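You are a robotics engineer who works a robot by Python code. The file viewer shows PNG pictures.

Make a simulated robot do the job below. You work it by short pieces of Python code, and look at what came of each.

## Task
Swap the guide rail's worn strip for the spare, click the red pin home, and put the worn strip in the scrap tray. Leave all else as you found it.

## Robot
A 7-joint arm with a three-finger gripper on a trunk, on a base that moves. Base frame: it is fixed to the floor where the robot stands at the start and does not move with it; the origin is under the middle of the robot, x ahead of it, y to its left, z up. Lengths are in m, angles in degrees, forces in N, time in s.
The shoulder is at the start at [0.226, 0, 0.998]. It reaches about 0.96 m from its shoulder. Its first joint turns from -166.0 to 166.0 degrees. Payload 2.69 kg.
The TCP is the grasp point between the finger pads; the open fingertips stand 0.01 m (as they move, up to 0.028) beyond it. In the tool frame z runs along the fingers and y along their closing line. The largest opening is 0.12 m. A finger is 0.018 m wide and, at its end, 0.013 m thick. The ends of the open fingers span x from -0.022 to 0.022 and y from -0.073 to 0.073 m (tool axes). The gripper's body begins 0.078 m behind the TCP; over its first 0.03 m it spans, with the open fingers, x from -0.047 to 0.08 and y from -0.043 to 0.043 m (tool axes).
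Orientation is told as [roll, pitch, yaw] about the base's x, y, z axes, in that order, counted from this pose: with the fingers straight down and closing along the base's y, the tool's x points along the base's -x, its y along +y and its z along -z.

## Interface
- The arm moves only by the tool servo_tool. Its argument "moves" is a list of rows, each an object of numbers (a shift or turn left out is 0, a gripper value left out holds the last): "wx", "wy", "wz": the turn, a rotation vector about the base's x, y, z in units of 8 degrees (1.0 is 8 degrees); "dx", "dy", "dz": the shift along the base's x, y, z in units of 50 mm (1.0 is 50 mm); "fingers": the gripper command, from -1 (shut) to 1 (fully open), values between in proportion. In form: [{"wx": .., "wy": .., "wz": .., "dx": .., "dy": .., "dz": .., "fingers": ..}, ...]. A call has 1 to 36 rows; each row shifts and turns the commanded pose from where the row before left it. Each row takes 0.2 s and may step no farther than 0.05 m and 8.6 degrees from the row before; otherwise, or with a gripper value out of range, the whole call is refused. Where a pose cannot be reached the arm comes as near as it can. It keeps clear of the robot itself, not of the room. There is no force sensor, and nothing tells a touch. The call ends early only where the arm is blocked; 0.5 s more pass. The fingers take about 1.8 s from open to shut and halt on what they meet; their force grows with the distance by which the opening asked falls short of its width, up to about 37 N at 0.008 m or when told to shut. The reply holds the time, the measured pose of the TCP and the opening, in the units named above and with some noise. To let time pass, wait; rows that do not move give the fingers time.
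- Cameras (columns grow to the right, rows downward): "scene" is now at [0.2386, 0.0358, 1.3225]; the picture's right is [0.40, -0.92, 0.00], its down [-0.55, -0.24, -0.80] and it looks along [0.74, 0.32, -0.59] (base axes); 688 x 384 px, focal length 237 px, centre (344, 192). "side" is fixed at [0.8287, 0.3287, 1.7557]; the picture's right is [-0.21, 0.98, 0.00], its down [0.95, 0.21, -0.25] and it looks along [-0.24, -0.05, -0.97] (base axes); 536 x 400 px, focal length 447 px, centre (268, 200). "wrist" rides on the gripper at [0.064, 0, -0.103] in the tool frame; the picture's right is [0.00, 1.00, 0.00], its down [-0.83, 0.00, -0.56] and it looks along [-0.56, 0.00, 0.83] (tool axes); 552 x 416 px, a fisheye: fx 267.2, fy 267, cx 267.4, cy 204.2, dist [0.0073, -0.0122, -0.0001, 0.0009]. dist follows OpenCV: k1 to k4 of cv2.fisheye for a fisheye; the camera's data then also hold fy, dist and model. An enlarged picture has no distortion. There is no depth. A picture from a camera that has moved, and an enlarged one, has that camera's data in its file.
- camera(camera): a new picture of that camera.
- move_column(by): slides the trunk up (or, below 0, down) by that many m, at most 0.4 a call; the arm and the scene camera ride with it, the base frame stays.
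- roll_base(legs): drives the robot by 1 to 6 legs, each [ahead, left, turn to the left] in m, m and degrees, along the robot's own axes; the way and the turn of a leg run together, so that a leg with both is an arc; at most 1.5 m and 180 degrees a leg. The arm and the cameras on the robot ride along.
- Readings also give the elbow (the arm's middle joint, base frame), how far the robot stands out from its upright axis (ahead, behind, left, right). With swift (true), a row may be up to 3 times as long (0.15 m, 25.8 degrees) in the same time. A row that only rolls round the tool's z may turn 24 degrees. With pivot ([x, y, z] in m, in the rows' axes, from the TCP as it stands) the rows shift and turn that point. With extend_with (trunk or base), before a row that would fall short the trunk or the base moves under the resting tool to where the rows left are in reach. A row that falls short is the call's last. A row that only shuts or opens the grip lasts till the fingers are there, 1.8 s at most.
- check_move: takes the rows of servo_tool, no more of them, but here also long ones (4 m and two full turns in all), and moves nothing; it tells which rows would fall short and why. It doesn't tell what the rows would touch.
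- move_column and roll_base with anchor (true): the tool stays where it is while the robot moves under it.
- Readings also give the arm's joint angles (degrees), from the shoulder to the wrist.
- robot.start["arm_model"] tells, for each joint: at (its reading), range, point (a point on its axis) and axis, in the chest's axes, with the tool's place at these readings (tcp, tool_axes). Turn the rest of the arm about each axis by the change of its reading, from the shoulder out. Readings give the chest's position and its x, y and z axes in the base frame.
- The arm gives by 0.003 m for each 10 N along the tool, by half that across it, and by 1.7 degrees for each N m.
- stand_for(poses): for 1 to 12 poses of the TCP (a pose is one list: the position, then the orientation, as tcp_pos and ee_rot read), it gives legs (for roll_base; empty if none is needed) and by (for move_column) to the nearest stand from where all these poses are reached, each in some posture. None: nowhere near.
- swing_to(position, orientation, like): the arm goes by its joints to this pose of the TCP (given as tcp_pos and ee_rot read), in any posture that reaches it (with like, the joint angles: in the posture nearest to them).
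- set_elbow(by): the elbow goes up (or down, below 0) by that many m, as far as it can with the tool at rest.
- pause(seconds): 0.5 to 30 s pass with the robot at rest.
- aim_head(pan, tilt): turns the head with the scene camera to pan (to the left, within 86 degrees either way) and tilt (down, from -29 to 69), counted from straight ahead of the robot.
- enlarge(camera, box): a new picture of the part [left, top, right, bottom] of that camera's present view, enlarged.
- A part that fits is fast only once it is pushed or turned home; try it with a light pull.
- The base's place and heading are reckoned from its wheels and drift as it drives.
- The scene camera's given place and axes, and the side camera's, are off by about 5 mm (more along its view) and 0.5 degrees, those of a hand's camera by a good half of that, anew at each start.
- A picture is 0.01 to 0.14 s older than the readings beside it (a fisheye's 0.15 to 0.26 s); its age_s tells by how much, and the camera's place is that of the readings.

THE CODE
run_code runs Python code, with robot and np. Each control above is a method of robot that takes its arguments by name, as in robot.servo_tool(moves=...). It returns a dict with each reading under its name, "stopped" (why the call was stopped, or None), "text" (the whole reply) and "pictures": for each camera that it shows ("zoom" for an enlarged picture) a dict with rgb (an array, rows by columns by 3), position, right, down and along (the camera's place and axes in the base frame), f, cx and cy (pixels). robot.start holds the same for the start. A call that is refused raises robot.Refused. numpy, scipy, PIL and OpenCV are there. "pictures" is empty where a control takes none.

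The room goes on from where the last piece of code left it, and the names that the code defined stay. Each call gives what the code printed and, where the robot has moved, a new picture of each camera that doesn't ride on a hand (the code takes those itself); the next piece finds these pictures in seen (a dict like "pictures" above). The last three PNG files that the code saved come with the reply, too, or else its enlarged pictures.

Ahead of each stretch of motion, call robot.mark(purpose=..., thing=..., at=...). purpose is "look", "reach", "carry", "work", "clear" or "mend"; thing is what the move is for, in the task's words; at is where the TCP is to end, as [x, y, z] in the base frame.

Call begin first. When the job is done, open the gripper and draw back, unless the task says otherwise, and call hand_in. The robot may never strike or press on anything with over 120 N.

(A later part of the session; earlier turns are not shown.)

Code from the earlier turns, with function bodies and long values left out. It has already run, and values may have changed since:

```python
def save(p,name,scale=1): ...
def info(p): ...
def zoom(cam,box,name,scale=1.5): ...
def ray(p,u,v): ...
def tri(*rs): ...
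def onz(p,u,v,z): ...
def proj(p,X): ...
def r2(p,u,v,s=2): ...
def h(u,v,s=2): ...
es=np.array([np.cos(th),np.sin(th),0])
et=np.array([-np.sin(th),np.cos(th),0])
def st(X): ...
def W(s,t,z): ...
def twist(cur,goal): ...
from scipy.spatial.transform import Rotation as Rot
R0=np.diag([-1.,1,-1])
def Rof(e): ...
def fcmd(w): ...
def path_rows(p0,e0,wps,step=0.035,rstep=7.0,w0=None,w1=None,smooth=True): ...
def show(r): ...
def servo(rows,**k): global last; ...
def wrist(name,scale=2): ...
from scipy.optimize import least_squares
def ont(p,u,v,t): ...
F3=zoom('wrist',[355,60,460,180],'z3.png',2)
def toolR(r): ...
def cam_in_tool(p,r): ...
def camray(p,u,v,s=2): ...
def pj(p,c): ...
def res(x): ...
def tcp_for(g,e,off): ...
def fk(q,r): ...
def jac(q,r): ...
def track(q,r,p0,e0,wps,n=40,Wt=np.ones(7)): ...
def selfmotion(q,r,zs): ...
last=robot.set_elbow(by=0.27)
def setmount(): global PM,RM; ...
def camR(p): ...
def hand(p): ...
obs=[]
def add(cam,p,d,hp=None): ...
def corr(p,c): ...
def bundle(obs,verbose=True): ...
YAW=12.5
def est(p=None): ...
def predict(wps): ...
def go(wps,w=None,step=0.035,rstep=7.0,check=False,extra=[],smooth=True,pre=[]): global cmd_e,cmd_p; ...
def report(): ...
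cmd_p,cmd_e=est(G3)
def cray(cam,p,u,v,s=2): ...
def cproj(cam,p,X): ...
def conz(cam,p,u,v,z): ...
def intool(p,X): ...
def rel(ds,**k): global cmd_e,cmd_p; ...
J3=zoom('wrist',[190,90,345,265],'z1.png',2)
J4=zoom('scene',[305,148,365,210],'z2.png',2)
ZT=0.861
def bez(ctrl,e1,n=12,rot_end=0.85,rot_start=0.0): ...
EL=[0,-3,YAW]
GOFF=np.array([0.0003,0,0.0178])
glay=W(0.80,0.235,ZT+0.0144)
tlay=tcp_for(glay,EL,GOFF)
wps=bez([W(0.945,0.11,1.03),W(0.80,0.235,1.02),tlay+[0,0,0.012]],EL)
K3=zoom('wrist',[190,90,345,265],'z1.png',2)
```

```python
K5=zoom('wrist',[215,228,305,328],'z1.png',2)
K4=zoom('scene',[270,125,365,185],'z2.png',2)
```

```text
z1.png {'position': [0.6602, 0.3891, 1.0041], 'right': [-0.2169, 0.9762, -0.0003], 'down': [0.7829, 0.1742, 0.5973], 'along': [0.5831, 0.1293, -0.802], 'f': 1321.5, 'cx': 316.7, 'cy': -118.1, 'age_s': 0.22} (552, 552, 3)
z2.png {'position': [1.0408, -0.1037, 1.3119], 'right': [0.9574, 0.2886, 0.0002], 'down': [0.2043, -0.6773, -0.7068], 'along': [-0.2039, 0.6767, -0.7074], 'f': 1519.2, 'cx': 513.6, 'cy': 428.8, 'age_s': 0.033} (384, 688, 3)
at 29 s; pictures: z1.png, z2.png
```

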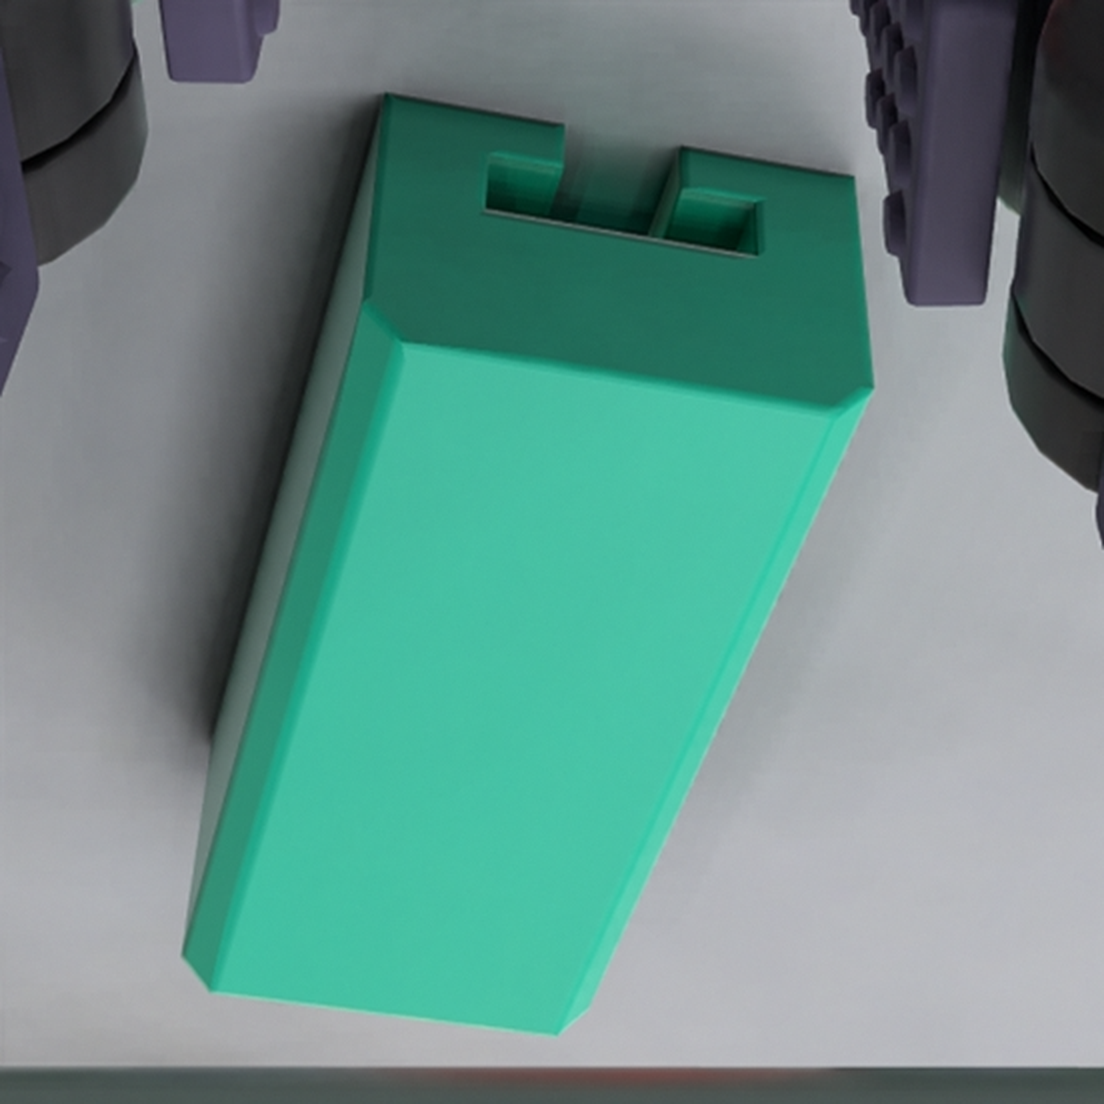

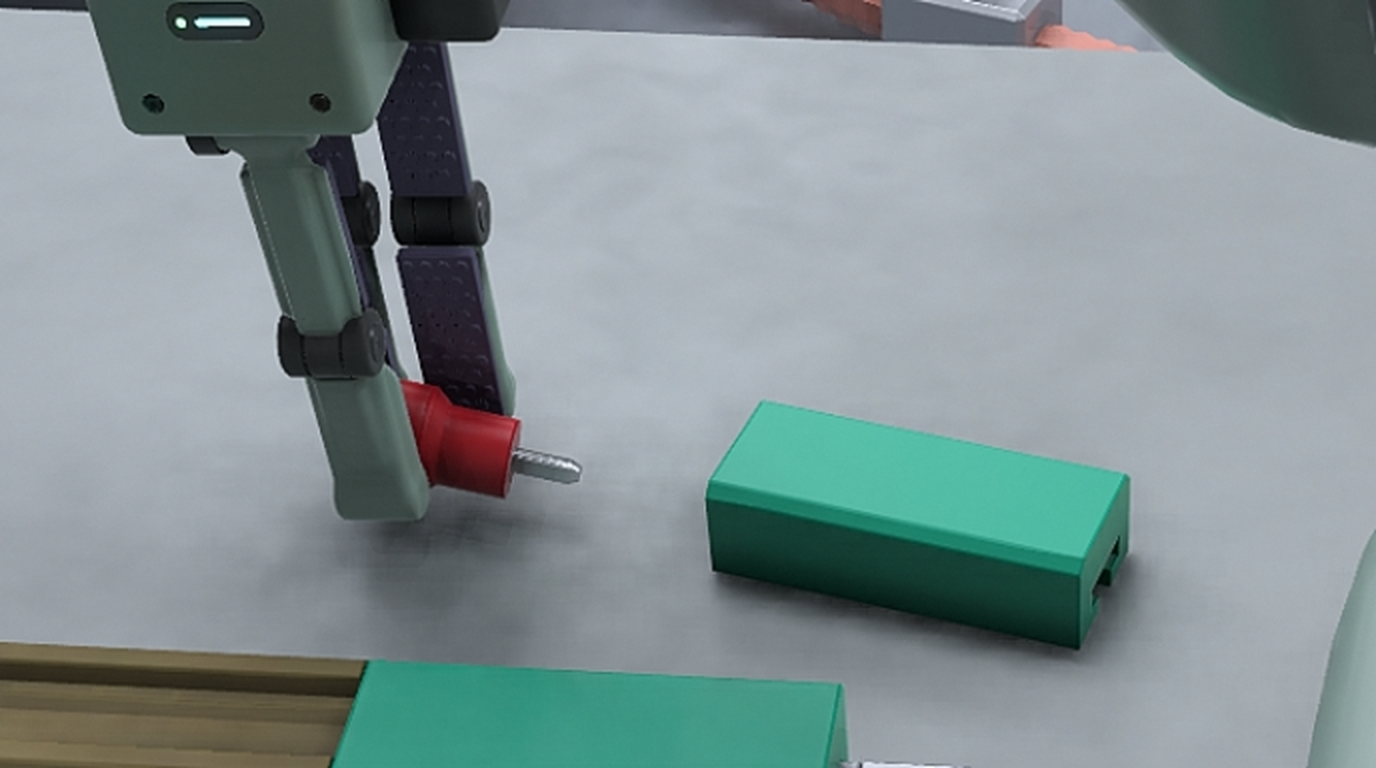

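```python
setmount();print(PM)
add('w',K5,{'sn-':(402,346),'sn+':(832,415),'sf-':(213,990),'sf+':(557,1032),'sb-':(386,93),'sb+':(854,177)})
add('c',K4,{'sn-':(712,481),'sn+':(764,402),'sf-':(1082,557),'sf+':(1126,474),'sb-':(714,571)})
add('w',F3,{'sb-':(436,297)})
add('w',J3,{'hole':(529,921),'tap-':(441,1011),'tap+':(617,1012),'fb-':(380,888),'fc-':(366,778),'bolt-':(361,1021),'nt-':(429,312),'nt+':(641,312),'mt-':(456,37),'mt+':(622,38)})
add('c',J4,{'hole':(674,478),'tap-':(732,516),'tap+':(739,446),'nose-':(809,514),'nose+':(814,467),'fb-':(602,582),'fc-':(598,497),'ft-':(601,476),'ft+':(616,366),'nt-':(123,452),'nt+':(160,344)})
def bundle(obs,verbose=True):
    names=sorted({o[2] for o in obs});ni={n:i for i,n in enumerate(names)}
    key=lambda p:tuple(np.round(p['position'],4))
    sts=sorted({key(o[1]) for o in obs if o[0]=='w'});si={k:i for i,k in enumerate(sts)};ns=len(sts)
    X0=[]
    for n in names:
        os_=[o for o in obs if o[2]==n];rs=[r2(o[1],*o[3]) for o in os_]
        X=tri(*rs)[0] if len(rs)>1 else rs[0][0]+rs[0][1]*0.17
        if n[0]=='@': pp,Rt=hand(os_[0][4]);X=Rt.T@(X-pp)
        X0.append(X)
    N=len(obs);ci=np.array(['wcs'.index(o[0]) for o in obs]);pi=np.array([ni[o[2]] for o in obs])
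    P0=np.array([o[1]['position'] for o in obs]);RR=np.array([camR(o[1]) for o in obs]);FF=np.array([o[1]['f'] for o in obs]);CXY=np.array([[o[1]['cx'],o[1]['cy']] for o in obs]);UV=np.array([o[3] for o in obs])
    sidx=np.array([si[key(o[1])] if o[0]=='w' else ns for o in obs]);hidx=np.array([si[key(o[4])] if o[2][0]=='@' else ns for o in obs])
    HP=np.array([hand(o[4])[0] if o[2][0]=='@' else np.zeros(3) for o in obs]);HR=np.array([hand(o[4])[1] if o[2][0]=='@' else np.eye(3) for o in obs])
    def f(x):
        C=x[:18].reshape(3,6);D=np.r_[x[18:18+3*ns].reshape(-1,3),np.zeros((1,3))];Xs=x[18+3*ns:].reshape(-1,3)
        X=HP+D[hidx]+np.einsum('nij,nj->ni',HR,Xs[pi])
        c=np.einsum('nji,nj->ni',RR,X-P0-D[sidx])-C[ci,:3];c=np.einsum('nji,nj->ni',Rot.from_rotvec(C[:,3:]).as_matrix()[ci],c)
        uv=(CXY+FF[:,None]*c[:,:2]/c[:,2:]+0.5)*2-0.5;sig=np.maximum(1.5,2*FF*0.0003/c[:,2])
        o=list(((uv-UV)/sig[:,None]).ravel())
        g=lambda n:Xs[ni['@'+n]];G=lambda n:Xs[ni[n]]
        for e in 'tb':
            o+=[(g('T'+e+'+')[0]+g('T'+e+'-')[0])/0.0005,(g('A'+e+'+')[0]+g('B'+e+'-')[0])/0.0005,(g('A'+e+'-')[0]+g('B'+e+'+')[0])/0.0005]
            o+=[(g('T'+e+'+')[1]+g('A'+e+'+')[1])/0.0005,(g('T'+e+'-')[1]+g('B'+e+'-')[1])/0.0005,(g('A'+e+'+')[1]-g('B'+e+'-')[1])/0.0005]
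            for a in ['T+','T-','A-','B+','B-']: o.append((g(a[0]+e+a[1])[2]-g('A'+e+'+')[2])/0.0007)
        for grp in (['ft-','ft+','nt-','nt+','mt-','mt+','et-','et+'],['sn-','sn+','sf-','sf+'],['sb-','sb+']):
            lv=np.array([G(n)[2] for n in grp]);o+=list((lv-lv.mean())/0.0002)
        return np.r_[o,x[:3]/0.003,x[3:6]/0.006,x[6:9]/0.006,x[9:12]/0.009,x[12:15]/0.012,x[15:18]/0.012,D[:-1].ravel()/0.0006]
    s_=least_squares(f,np.r_[np.zeros(18+3*ns),np.ravel(X0)],x_scale=0.001,loss='soft_l1')
    x=s_.x;Q={n:x[18+3*ns:].reshape(-1,3)[i] for n,i in ni.items()}
    global DS;DS={k:x[18+3*i:21+3*i] for k,i in si.items()}
    if verbose:
        print('cams',(x[:18]*1000).round(1).reshape(3,6),'rms',np.sqrt(np.mean(s_.fun**2)),'max',np.abs(s_.fun).max())
        for k in DS: print(' state',st(np.array(k)),(st(DS[k])*1000).round(1))
        print('; '.join(f"{n} {(st(Q[n])*1000).round(1)}" for n in names if n[0]!='@'));print('tip',Q['@At+'])
    return {'w':x[:6],'c':x[6:12],'s':x[12:18]},Q
CC,Q=bundle(obs)
d=Q['sb+']-Q['sb-'];d/=np.linalg.norm(d);n=np.cross(d,[0,0,1]);M=(Q['sb+']+Q['sb-'])/2;dk=DS[tuple(np.round(K5['position'],4))]
for nm,uv in dict(slot_tl=(484,210),slot_tr=(759,256),slot_bl=(487,154),slot_br=(763,201),nl=(564,124),nr=(681,148),nlt=(562,164),nrt=(679,190),top=(402,341),ch=(365,300),ch2=(874,387)).items():
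    o,dd=cray('w',K5,*uv);o=o+dk;X=o+dd*((M-o)@n)/(dd@n);print(nm,round((X-M)@d*1000,1),round((X[2]-M[2])*1000,1))
o,dd=cray('w',K3,532,850);X,e=tri((o+dk,dd),cray('c',K4,580,471));print('tip',st(X),e,intool(K3,X-dk))
print('hand',st(hand(K3)[0]+dk))
```

```text
[ 0.0653  0.0001 -0.1041]
cams [[  1.3   1.8  -2.8  -3.4   0.9  -5.7]
 [ -0.3  -3.7  -6.8  -0.2  -4.6  -0.5]
 [ -0.4  -2.7 -14.7  -3.8   2.5  -2.9]] rms 0.7045756672216763 max 3.111926806459648
 state [0.7292 0.2357 1.0041] [0.9 0.6 1.9]
 state [0.8606 0.0771 1.1281] [-1.2 -1.4 -0.6]
 state [1.0372 0.0819 1.0753] [-0.4 -1.2 -1.6]
 state [1.0375 0.0794 1.0423] [0.2 0.4 0.3]
 state [1.0635 0.083  1.0535] [0.1 0.3 0. ]
bolt+ [920.2 106.  871.8]; bolt- [920.3  55.4 871. ]; et+ [650.1  95.9 935.1]; et- [650.2  63.9 935. ]; fb+ [924.5  99.7 911.2]; fb- [923.7  61.2 910. ]; fc+ [923.8  99.7 932.5]; fc- [924.   61.2 932.4]; ft+ [923.5  96.6 935. ]; ft- [924.   64.7 934.9]; hole [936.   80.5 920.7]; mt+ [740.4  96.2 935. ]; mt- [741.1  64.2 935.1]; nose+ [962.7  87.2 919.1]; nose- [962.8  74.  919. ]; nt+ [833.   96.3 935. ]; nt- [833.3  64.2 935.1]; pin [936.1  80.3 957.2]; sb+ [884.1 255.4 858.8]; sb- [875.  218.2 858.8]; sf+ [971.7 230.7 883.5]; sf- [963.9 199.7 883.6]; sn+ [883.9 252.3 883.4]; sn- [876.3 221.4 883.4]; tap+ [947.8  90.5 920.4]; tap- [948.5  70.5 921. ]
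tip [0.0224 0.0257 0.0261]
slot_tl -10.8 10.6
slot_tr 10.8 10.4
slot_bl -10.9 4.7
slot_br 11.4 4.5
nl -4.8 -0.1
nr 4.7 0.2
nlt -4.9 4.3
nrt 4.5 4.9
top -16.1 24.5
ch -19.0 21.3
ch2 19.3 21.4
tip [0.8437 0.2342 0.8765] [0.002170163303321725, 0.0021701633033214323] [-0.0416 -0.0013  0.031 ]
hand [0.8006 0.2357 0.9053]
at 29 s; pictures: none, as the robot has not moved
```

```python
ZT=0.8588
rel([(0,0,-5),(0,0,-5),(0,0,-3),(0,0,-1.4),(0,0,0,0.024),(0,0,0,0.033),(0,0,0,0.033)])
lay_cmd=cmd_p.copy()
L3=zoom('wrist',[190,90,345,265],'z1.png',2)
L4=zoom('scene',[270,125,365,185],'z2.png',2)
```

```text
t 30.4 tcp [0.7297, 0.4033, 0.8895] st [0.8001 0.2344 0.8895] rot [0.4, -2.9, 12.3] w 0.0325 
 j [15.0, 108.8, -96.6, 71.4, -72.0, 92.1, -35.4] elbow [1.0362, 0.2258, 1.1121] chest [1.0712, -0.2135, 1.0015] stopped None {"joints allow a turn about the tool's z of": [210.0, -130.0]}
 hand [0.7995 0.2362 0.8908] err mm [0.1 1.2 0. ] deg(stz) [ 0.25  0.1  -0.29] | reading err [ 0.7 -0.6 -1.3]
z1.png {'position': [0.6599, 0.3896, 0.9915], 'right': [-0.2161, 0.9764, 0.0049], 'down': [0.784, 0.1705, 0.597], 'along': [0.5821, 0.1329, -0.8022], 'f': 779.4, 'cx': 275.4, 'cy': 366.0, 'age_s': 0.234} (552, 552, 3)
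z2.png {'position': [1.0411, -0.1038, 1.3119], 'right': [0.9575, 0.2885, 0.0], 'down': [0.2041, -0.6772, -0.7069], 'along': [-0.204, 0.6769, -0.7073], 'f': 1519.2, 'cx': 513.6, 'cy': 428.8, 'age_s': 0.047} (384, 688, 3)
at 30 s; pictures: scene, side, z1.png, z2.png
```

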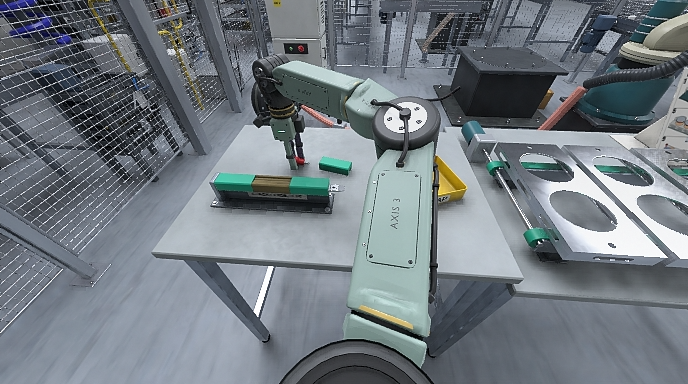

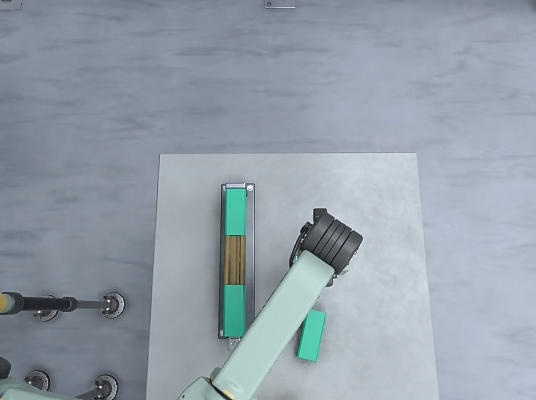

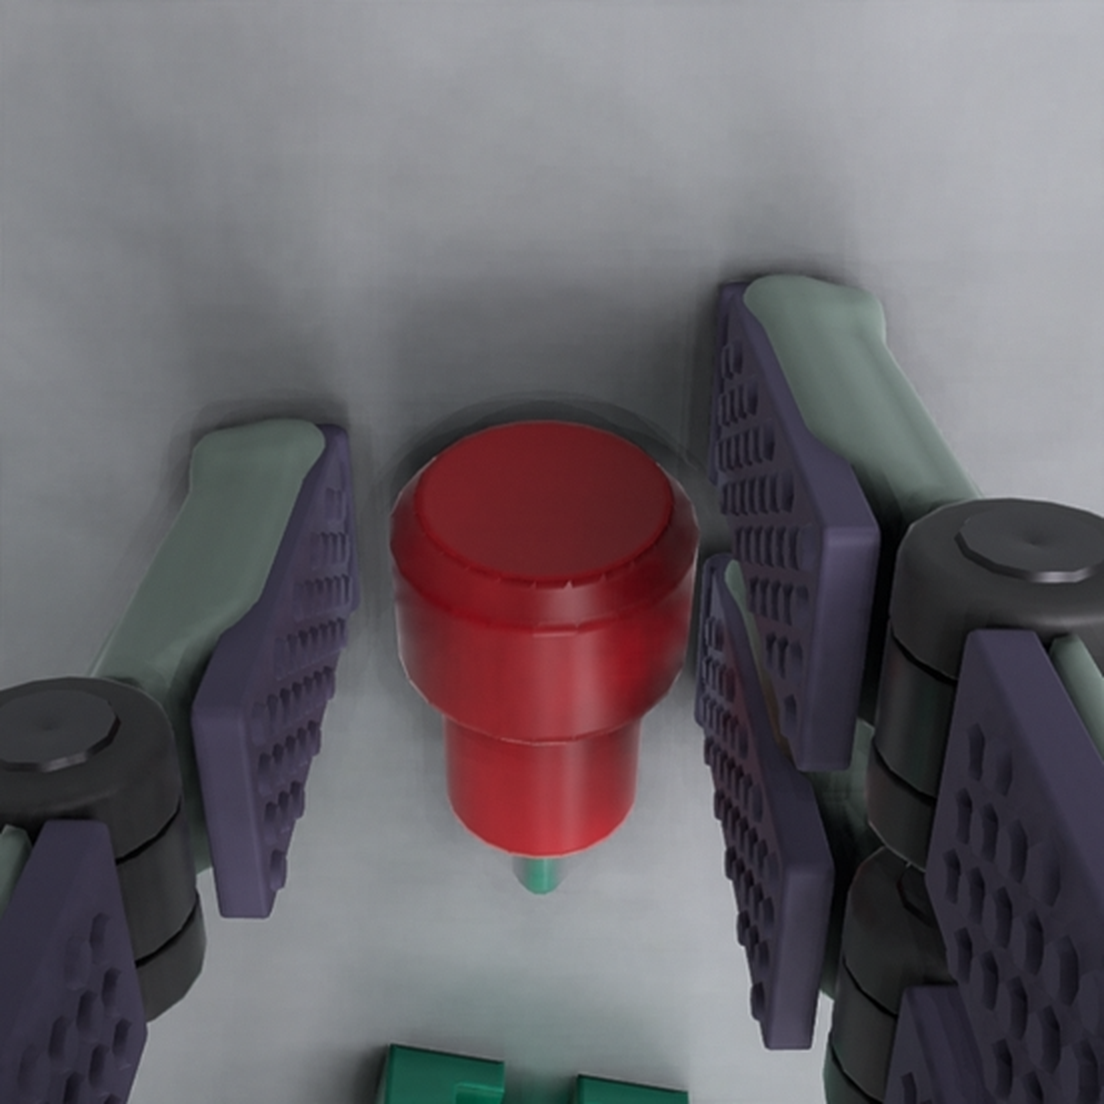

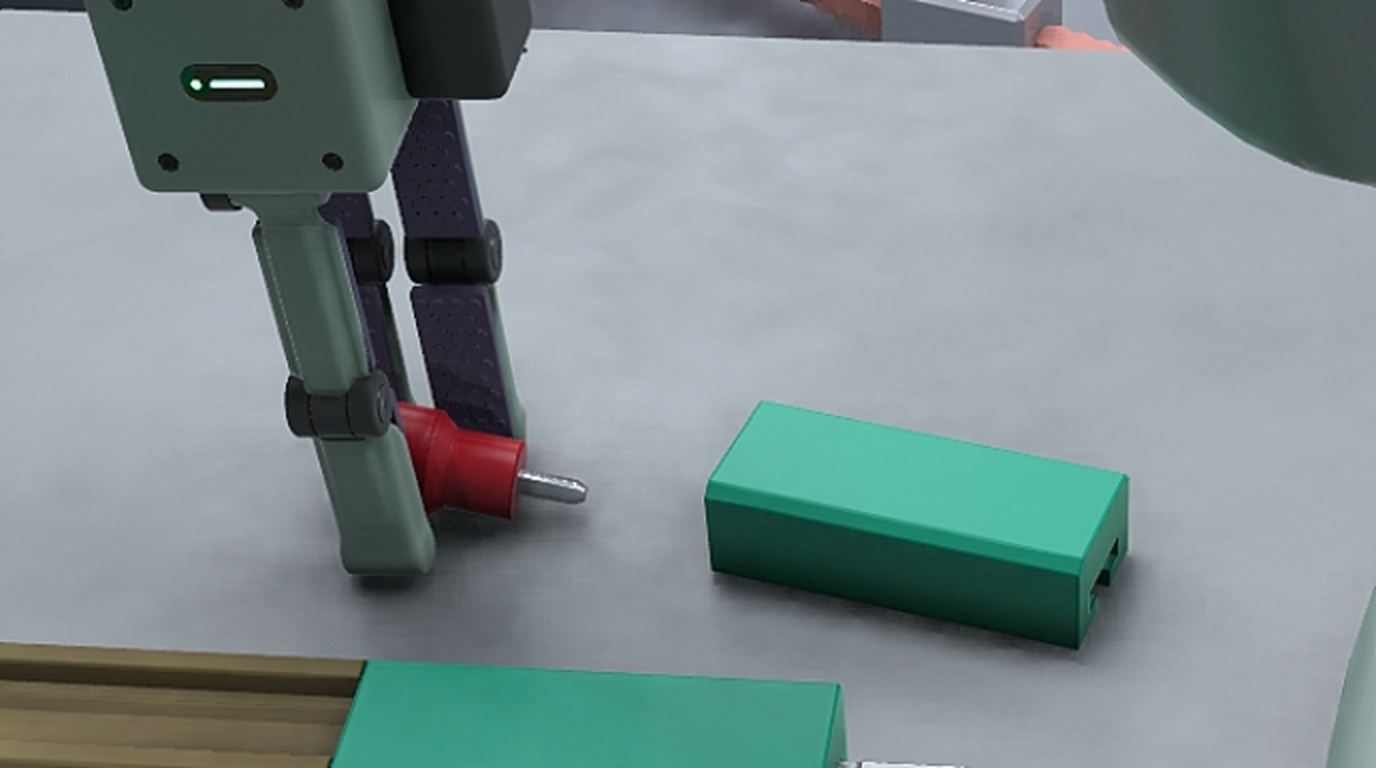

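```python
L5=robot.enlarge(camera='wrist',box=[190,90,345,265])['pictures']['zoom']
print('pin still:',np.abs(L5['rgb'].astype(int)-L3['rgb'].astype(int)).mean())
ED=[0,0,YAW]
d=(Q['ft-']+Q['ft+']-Q['et-']-Q['et+']);print('rail yaw',np.degrees(np.arctan2(d[1],d[0])))
tg=W(0.8785,0.0806,0.9445)
up=cmd_p+[0,0,0.03]
wps1=[(up,EL)]
c0=cmd_p.copy();cmd_p=up;wps2=bez([up+[0,0,0.12],tg+[0,0,0.11],tg+[0,0,0.03]],ED);cmd_p=c0
wps=wps1+wps2+[(tg,ED)]
print(np.array([st(p) for p,_ in wps]))
go(wps,check=True,step=0.03)
```

```text
pin still: 1.3433047591542393
rail yaw 12.761149097901335
[[0.7994 0.235  0.9208]
 [0.8009 0.232  0.9486]
 [0.8052 0.2236 0.972 ]
 [0.8117 0.2109 0.9911]
 [0.8199 0.195  1.0058]
 [0.8291 0.1769 1.0163]
 [0.8389 0.1578 1.0226]
 [0.8487 0.1387 1.0248]
 [0.858  0.1206 1.0228]
 [0.8661 0.1047 1.0167]
 [0.8726 0.092  1.0066]
 [0.8769 0.0836 0.9925]
 [0.8785 0.0806 0.9745]
 [0.8785 0.0806 0.9445]]
pred end q [ 43. 116. -81. 109. -62.  89. -23.] elbow [ 1.1981 -0.0884  1.1671] min elbow z 1.114 q max [ 43. 121. -77. 109. -58. 100. -23.] q min [ 14. 109. -97.  67. -72.  89. -38.]
13 every row is in reach
at 30 s; pictures: scene, side, 086_zoom.png
```

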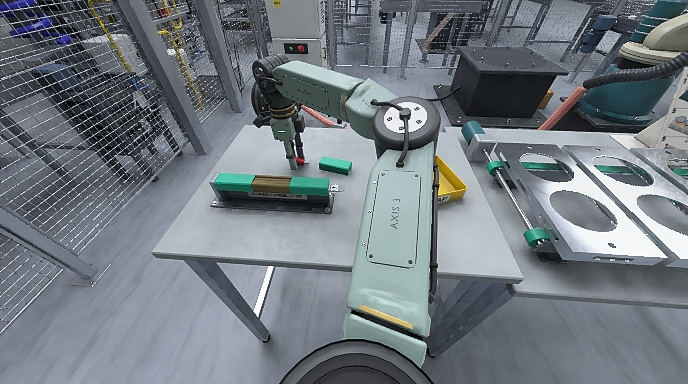

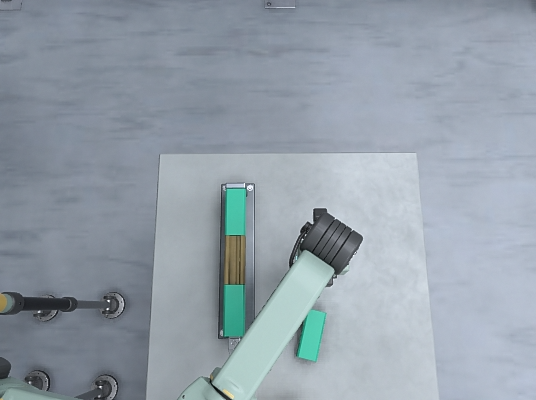

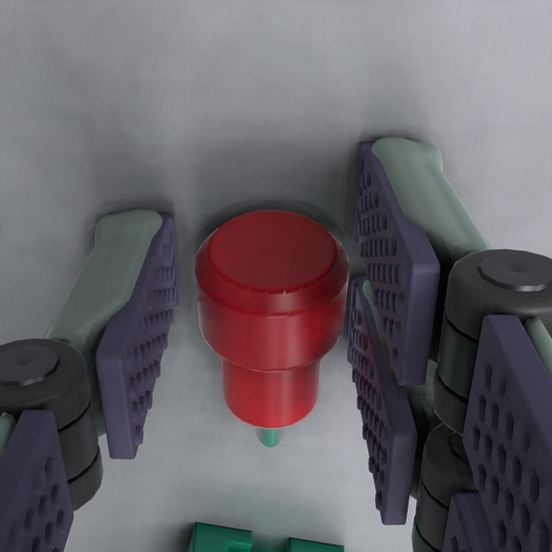

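```python
YAW=12.6;ED=[0,0,YAW]
c0=cmd_p.copy();cmd_p=up;wps2=bez([up+[0,0,0.10],tg+[0,0,0.09],tg+[0,0,0.025]],ED);cmd_p=c0
wps=wps1+wps2+[(tg,ED)]
robot.mark(purpose='reach',thing='end strip (good, in front of the worn strip)',at=tg.tolist())
go(wps,w=0.062,step=0.027)
M3=zoom('wrist',[150,20,385,290],'z1.png',2)
M4=zoom('scene',[275,148,375,210],'z2.png',2)
M5=wrist('z3.png')
```

```text
t 33.5 tcp [0.8415, 0.2706, 0.9449] st [0.8803 0.0805 0.9449] rot [0.0, 0.1, 12.5] w 0.0618 
 j [42.0, 109.6, -75.9, 109.0, -66.7, 96.0, -20.1] elbow [1.1918, 0.1947, 1.1275] chest [1.0712, -0.2136, 0.9985] stopped None {"joints allow a turn about the tool's z of": [200.0, -150.0]}
 hand [0.88   0.0809 0.9445] err mm [1.5 0.3 0. ] deg(stz) [-0.02  0.19 -0.23] | reading err [ 1.8 -0.1  0.4]
z1.png {'position': [0.7777, 0.2571, 1.0489], 'right': [-0.2188, 0.9758, 0.0004], 'down': [0.8131, 0.1821, 0.5529], 'along': [0.5394, 0.1214, -0.8332], 'f': 438.7, 'cx': 275.5, 'cy': 395.1, 'age_s': 0.244} (552, 552, 3)
z2.png {'position': [1.041, -0.1038, 1.3095], 'right': [0.9575, 0.2886, 0.0], 'down': [0.2041, -0.6772, -0.7069], 'along': [-0.204, 0.6768, -0.7073], 'f': 1470.2, 'cx': 461.7, 'cy': 272.5, 'age_s': 0.024} (384, 688, 3)
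at 33 s; pictures: scene, side, z1.png, z2.png, z3.png
```

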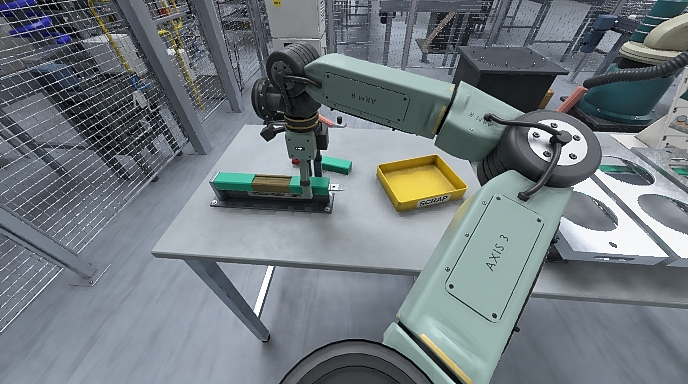

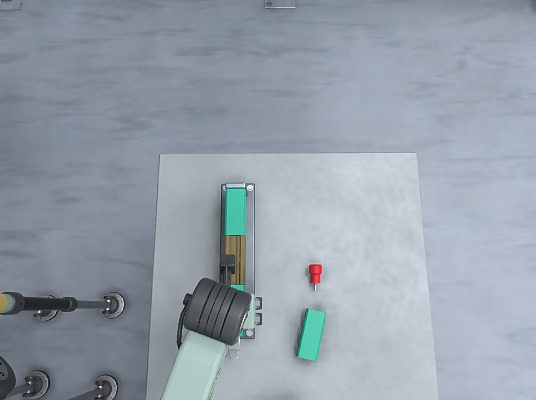

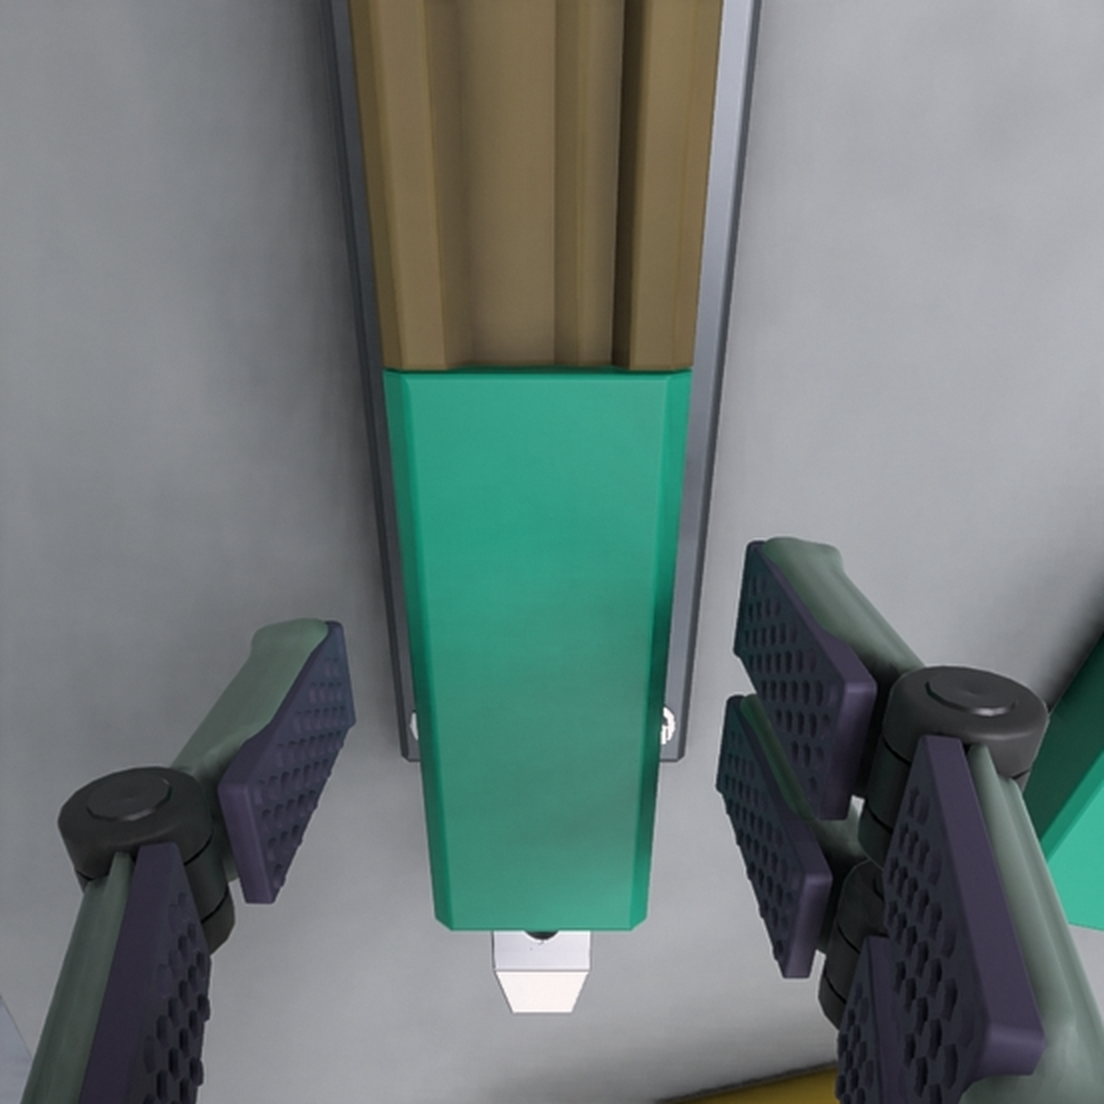

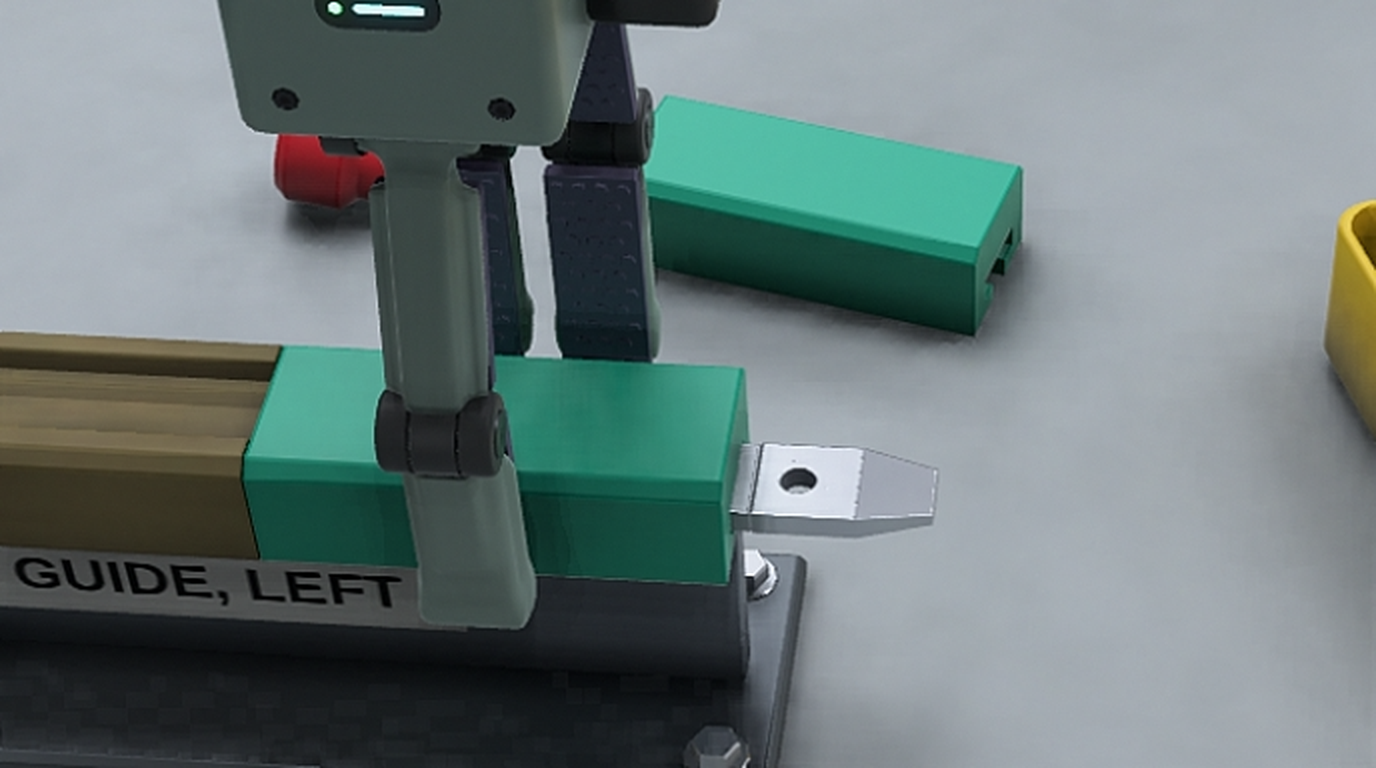

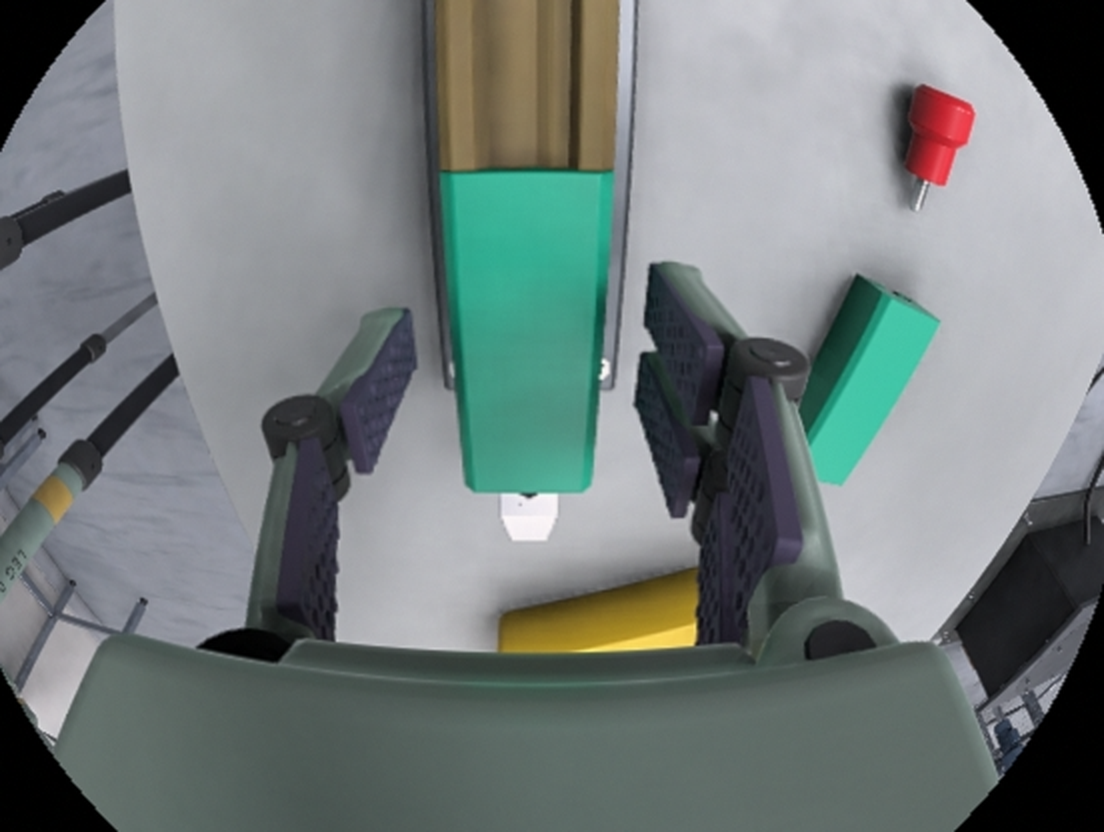

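```python
SM={'nt-':(-44.5,-16,0),'nt+':(-44.5,16,0),'ft-':(45,-16,0),'ft+':(45,16,0),'nc-':(-45,-19,-3.1),'nc+':(-45,19,-3.1),'fc-':(45,-19,-3.1),'fc+':(45,19,-3.1),'nb-':(-45,-19,-24.6),'nb+':(-45,19,-24.6)}
CW=CC['w'].copy();RMc=RM@Rot.from_rotvec(CW[3:]).as_matrix();PMc=PM+RM@CW[:3]
def pnp(pairs,model=SM,free_rot=False,x0=None):
    """pose in the upright hand frame (a along +s, b along +t, c up; origin TCP), mm/deg"""
    def f(x):
        R_=Rot.from_euler('xyz',[x[4],x[5],x[3]] if free_rot else [0,0,x[3]],degrees=True).as_matrix();o=[]
        for p,d in pairs:
            for k,uv in d.items():
                X=R0@((R_@np.array(model[k],float)+x[:3])/1000);o+=list(pj(p,RMc.T@(X-PMc))-uv)
        return np.array(o)
    s_=least_squares(f,x0 if x0 is not None else [0,0,-10,0]+([0,0] if free_rot else []));print('pose',s_.x.round(2),'rms px',np.sqrt(np.mean(s_.fun**2)).round(2));return s_.x
d={'nt-':(409,376),'nt+':(667,376),'ft-':(452,930),'ft+':(630,930),'nc-':(384,371),'nc+':(692,371),'fc-':(435,918),'fc+':(647,918)}
pnp([(M3,d)]);pnp([(M3,d)],free_rot=True)
for uv,y in [((342,627),-0.031),((354,721),-0.031),((748,545),0.031),((734,652),0.031),((727,698),0.031),((717,782),0.031)]:
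    dd=RMc@camray(M3,*uv);print(((PMc+dd*(0.0255-PMc[2])/dd[2])*1000).round(1))
```

```text
pose [-3.04 -0.   -7.95  0.45] rms px 1.79
pose [-2.87  0.   -8.86  0.45 -0.33 -1.17] rms px 1.31
[  7.5 -32.3  25.5]
[ -9.9 -32.4  25.5]
[21.7 31.7 25.5]
[ 3.8 31.8 25.5]
[-4.8 31.7 25.5]
[-21.9  32.   25.5]
at 33 s; pictures: none, as the robot has not moved
```

```python
robot.mark(purpose='work',thing='end strip (good, in front of the worn strip)',at=(tg+es*0.135).tolist())
ED=[0,0,12.8]
go([(cmd_p+et*0.0002,ED)],w=0.042,extra=[{'fingers':-1.0},{'fingers':-1.0}])
gripA=cmd_p.copy()
N3=zoom('wrist',[150,20,385,290],'z1.png',2)
N4=zoom('scene',[275,148,375,210],'z2.png',2)
```

```text
t 34.6 tcp [0.842, 0.2705, 0.9419] st [0.8807 0.0803 0.9419] rot [0.0, 0.1, 12.5] w 0.0382 
 j [42.0, 109.5, -76.0, 109.2, -66.9, 95.9, -20.0] elbow [1.1922, 0.1899, 1.1263] chest [1.0712, -0.2135, 0.9984] stopped None {"joints allow a turn about the tool's z of": [200.0, -150.0]}
 hand [0.8803 0.0823 0.9445] err mm [ 1.8  1.5 -0. ] deg(stz) [ 0.01  0.09 -0.27] | reading err [ 2.2 -0.5 -2.6]
z1.png {'position': [0.7776, 0.2583, 1.0487], 'right': [-0.2216, 0.9751, 0.001], 'down': [0.8117, 0.184, 0.5545], 'along': [0.5405, 0.1236, -0.8322], 'f': 438.7, 'cx': 275.5, 'cy': 395.1, 'age_s': 0.225} (552, 552, 3)
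z2.png {'position': [1.041, -0.1037, 1.3095], 'right': [0.9575, 0.2886, 0.0], 'down': [0.2041, -0.6772, -0.7069], 'along': [-0.204, 0.6768, -0.7073], 'f': 1470.2, 'cx': 461.7, 'cy': 272.5, 'age_s': 0.038} (384, 688, 3)
at 35 s; pictures: scene, side, z1.png, z2.png
```

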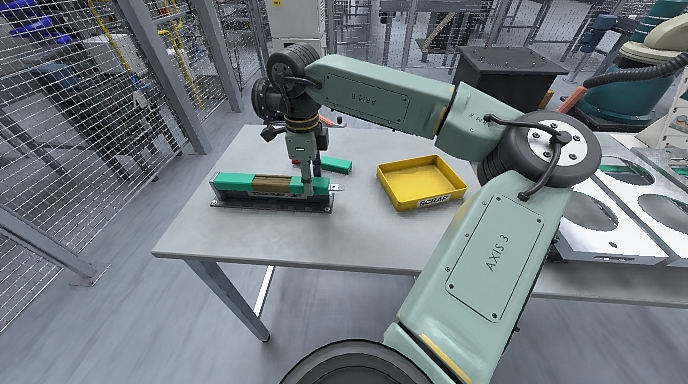

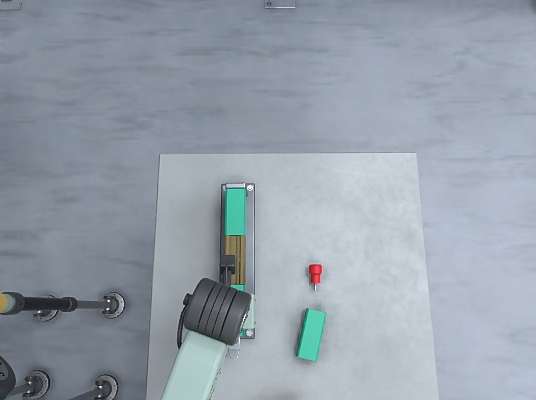

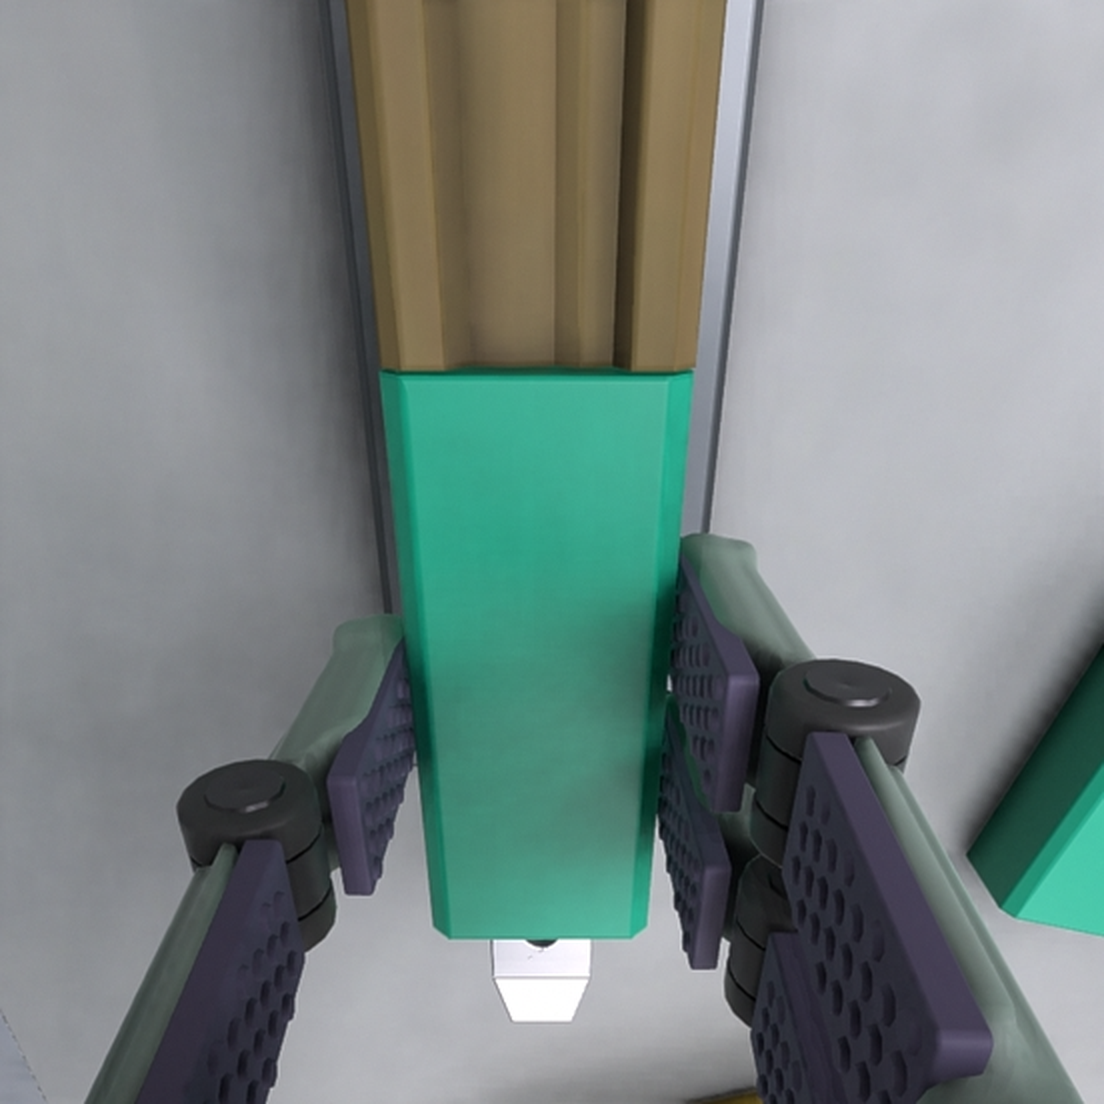

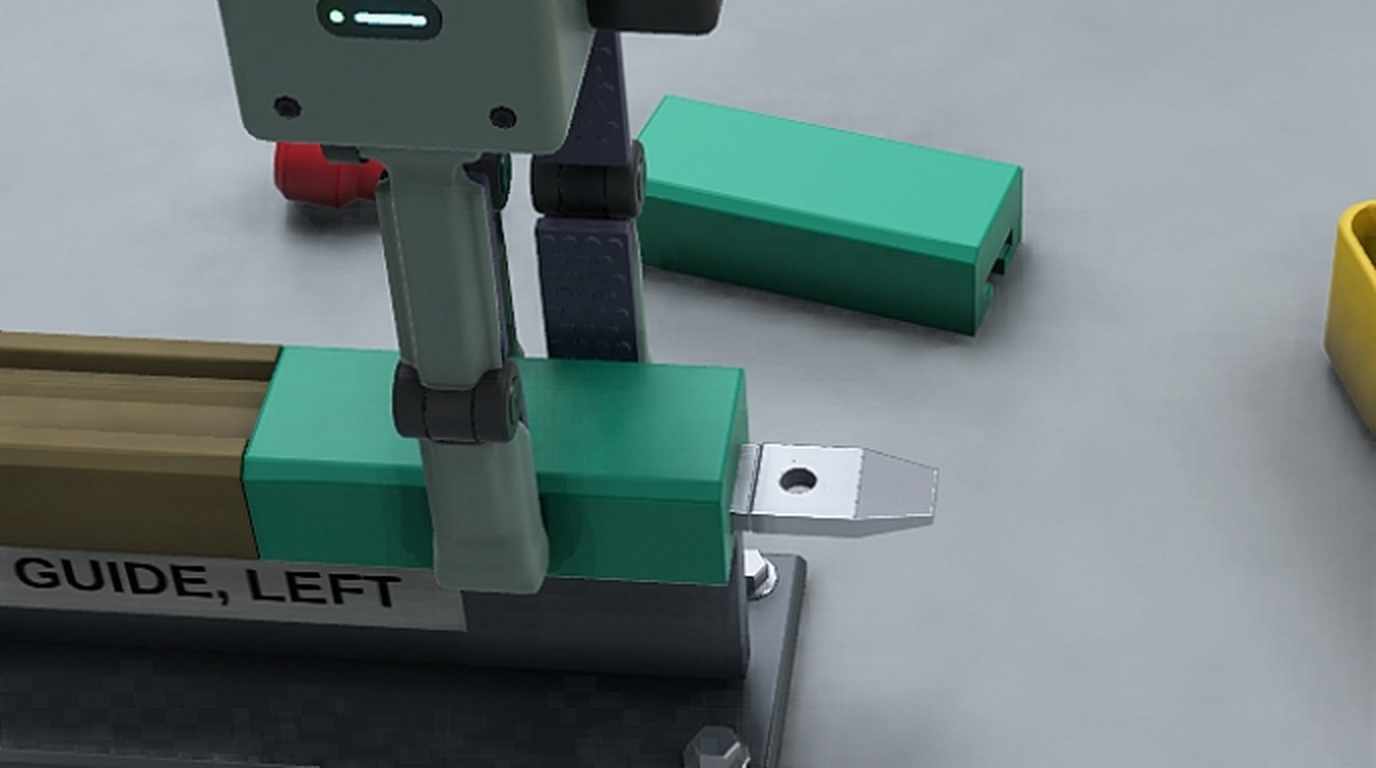

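```python
d={'nt-':(407,377),'nt+':(668,376),'ft-':(450,938),'ft+':(631,938),'nc-':(380,371),'nc+':(693,371),'fc-':(433,927),'fc+':(648,926)}
poseA=pnp([(N3,d)]);pnp([(N3,d)],free_rot=True)
rel([(3,0,0.4),(7,0,0)]+[(12,0,0)]*10+[(4,0,0),(0,0,0)])
offA=cmd_p.copy()
O3=zoom('wrist',[150,20,385,290],'z1.png',2)
O4=zoom('scene',[322,160,392,210],'z2.png',2)
O5=zoom('wrist',[215,25,320,115],'z3.png',2)
```

```text
pose [-3.35 -0.07 -5.58  0.48] rms px 2.24
pose [-3.12 -0.06 -6.8   0.47 -0.63 -1.6 ] rms px 1.4
t 37.8 tcp [0.9709, 0.3, 0.9428] st [1.013  0.081  0.9428] rot [0.0, 0.1, 12.5] w 0.0382 
 j [60.4, 105.4, -72.2, 112.5, -68.7, 99.7, -34.4] elbow [1.29, 0.1372, 1.1054] chest [1.0712, -0.2135, 0.9984] stopped None {"joints allow a turn about the tool's z of": [210.0, -140.0]}
 hand [1.0151 0.0805 0.9441] err mm [ 2.6 -0.3 -0.8] deg(stz) [-0.01  0.11 -0.33] | reading err [ 0.5  0.2 -2.1]
z1.png {'position': [0.9095, 0.286, 1.0484], 'right': [-0.2206, 0.9754, 0.0005], 'down': [0.812, 0.1833, 0.5541], 'along': [0.5404, 0.1226, -0.8324], 'f': 438.7, 'cx': 275.5, 'cy': 395.1, 'age_s': 0.219} (552, 552, 3)
z2.png {'position': [1.041, -0.1037, 1.3095], 'right': [0.9575, 0.2886, 0.0], 'down': [0.2041, -0.6773, -0.7068], 'along': [-0.204, 0.6768, -0.7074], 'f': 1823.1, 'cx': 244.2, 'cy': 245.8, 'age_s': 0.032} (384, 688, 3)
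z3.png {'position': [0.9095, 0.286, 1.0484], 'right': [-0.2206, 0.9754, 0.0005], 'down': [0.812, 0.1833, 0.5541], 'along': [0.5404, 0.1226, -0.8324], 'f': 1168.8, 'cx': 275.5, 'cy': 950.0, 'age_s': 0.219} (552, 552, 3)
at 38 s; pictures: scene, side, z1.png, z2.png, z3.png
```

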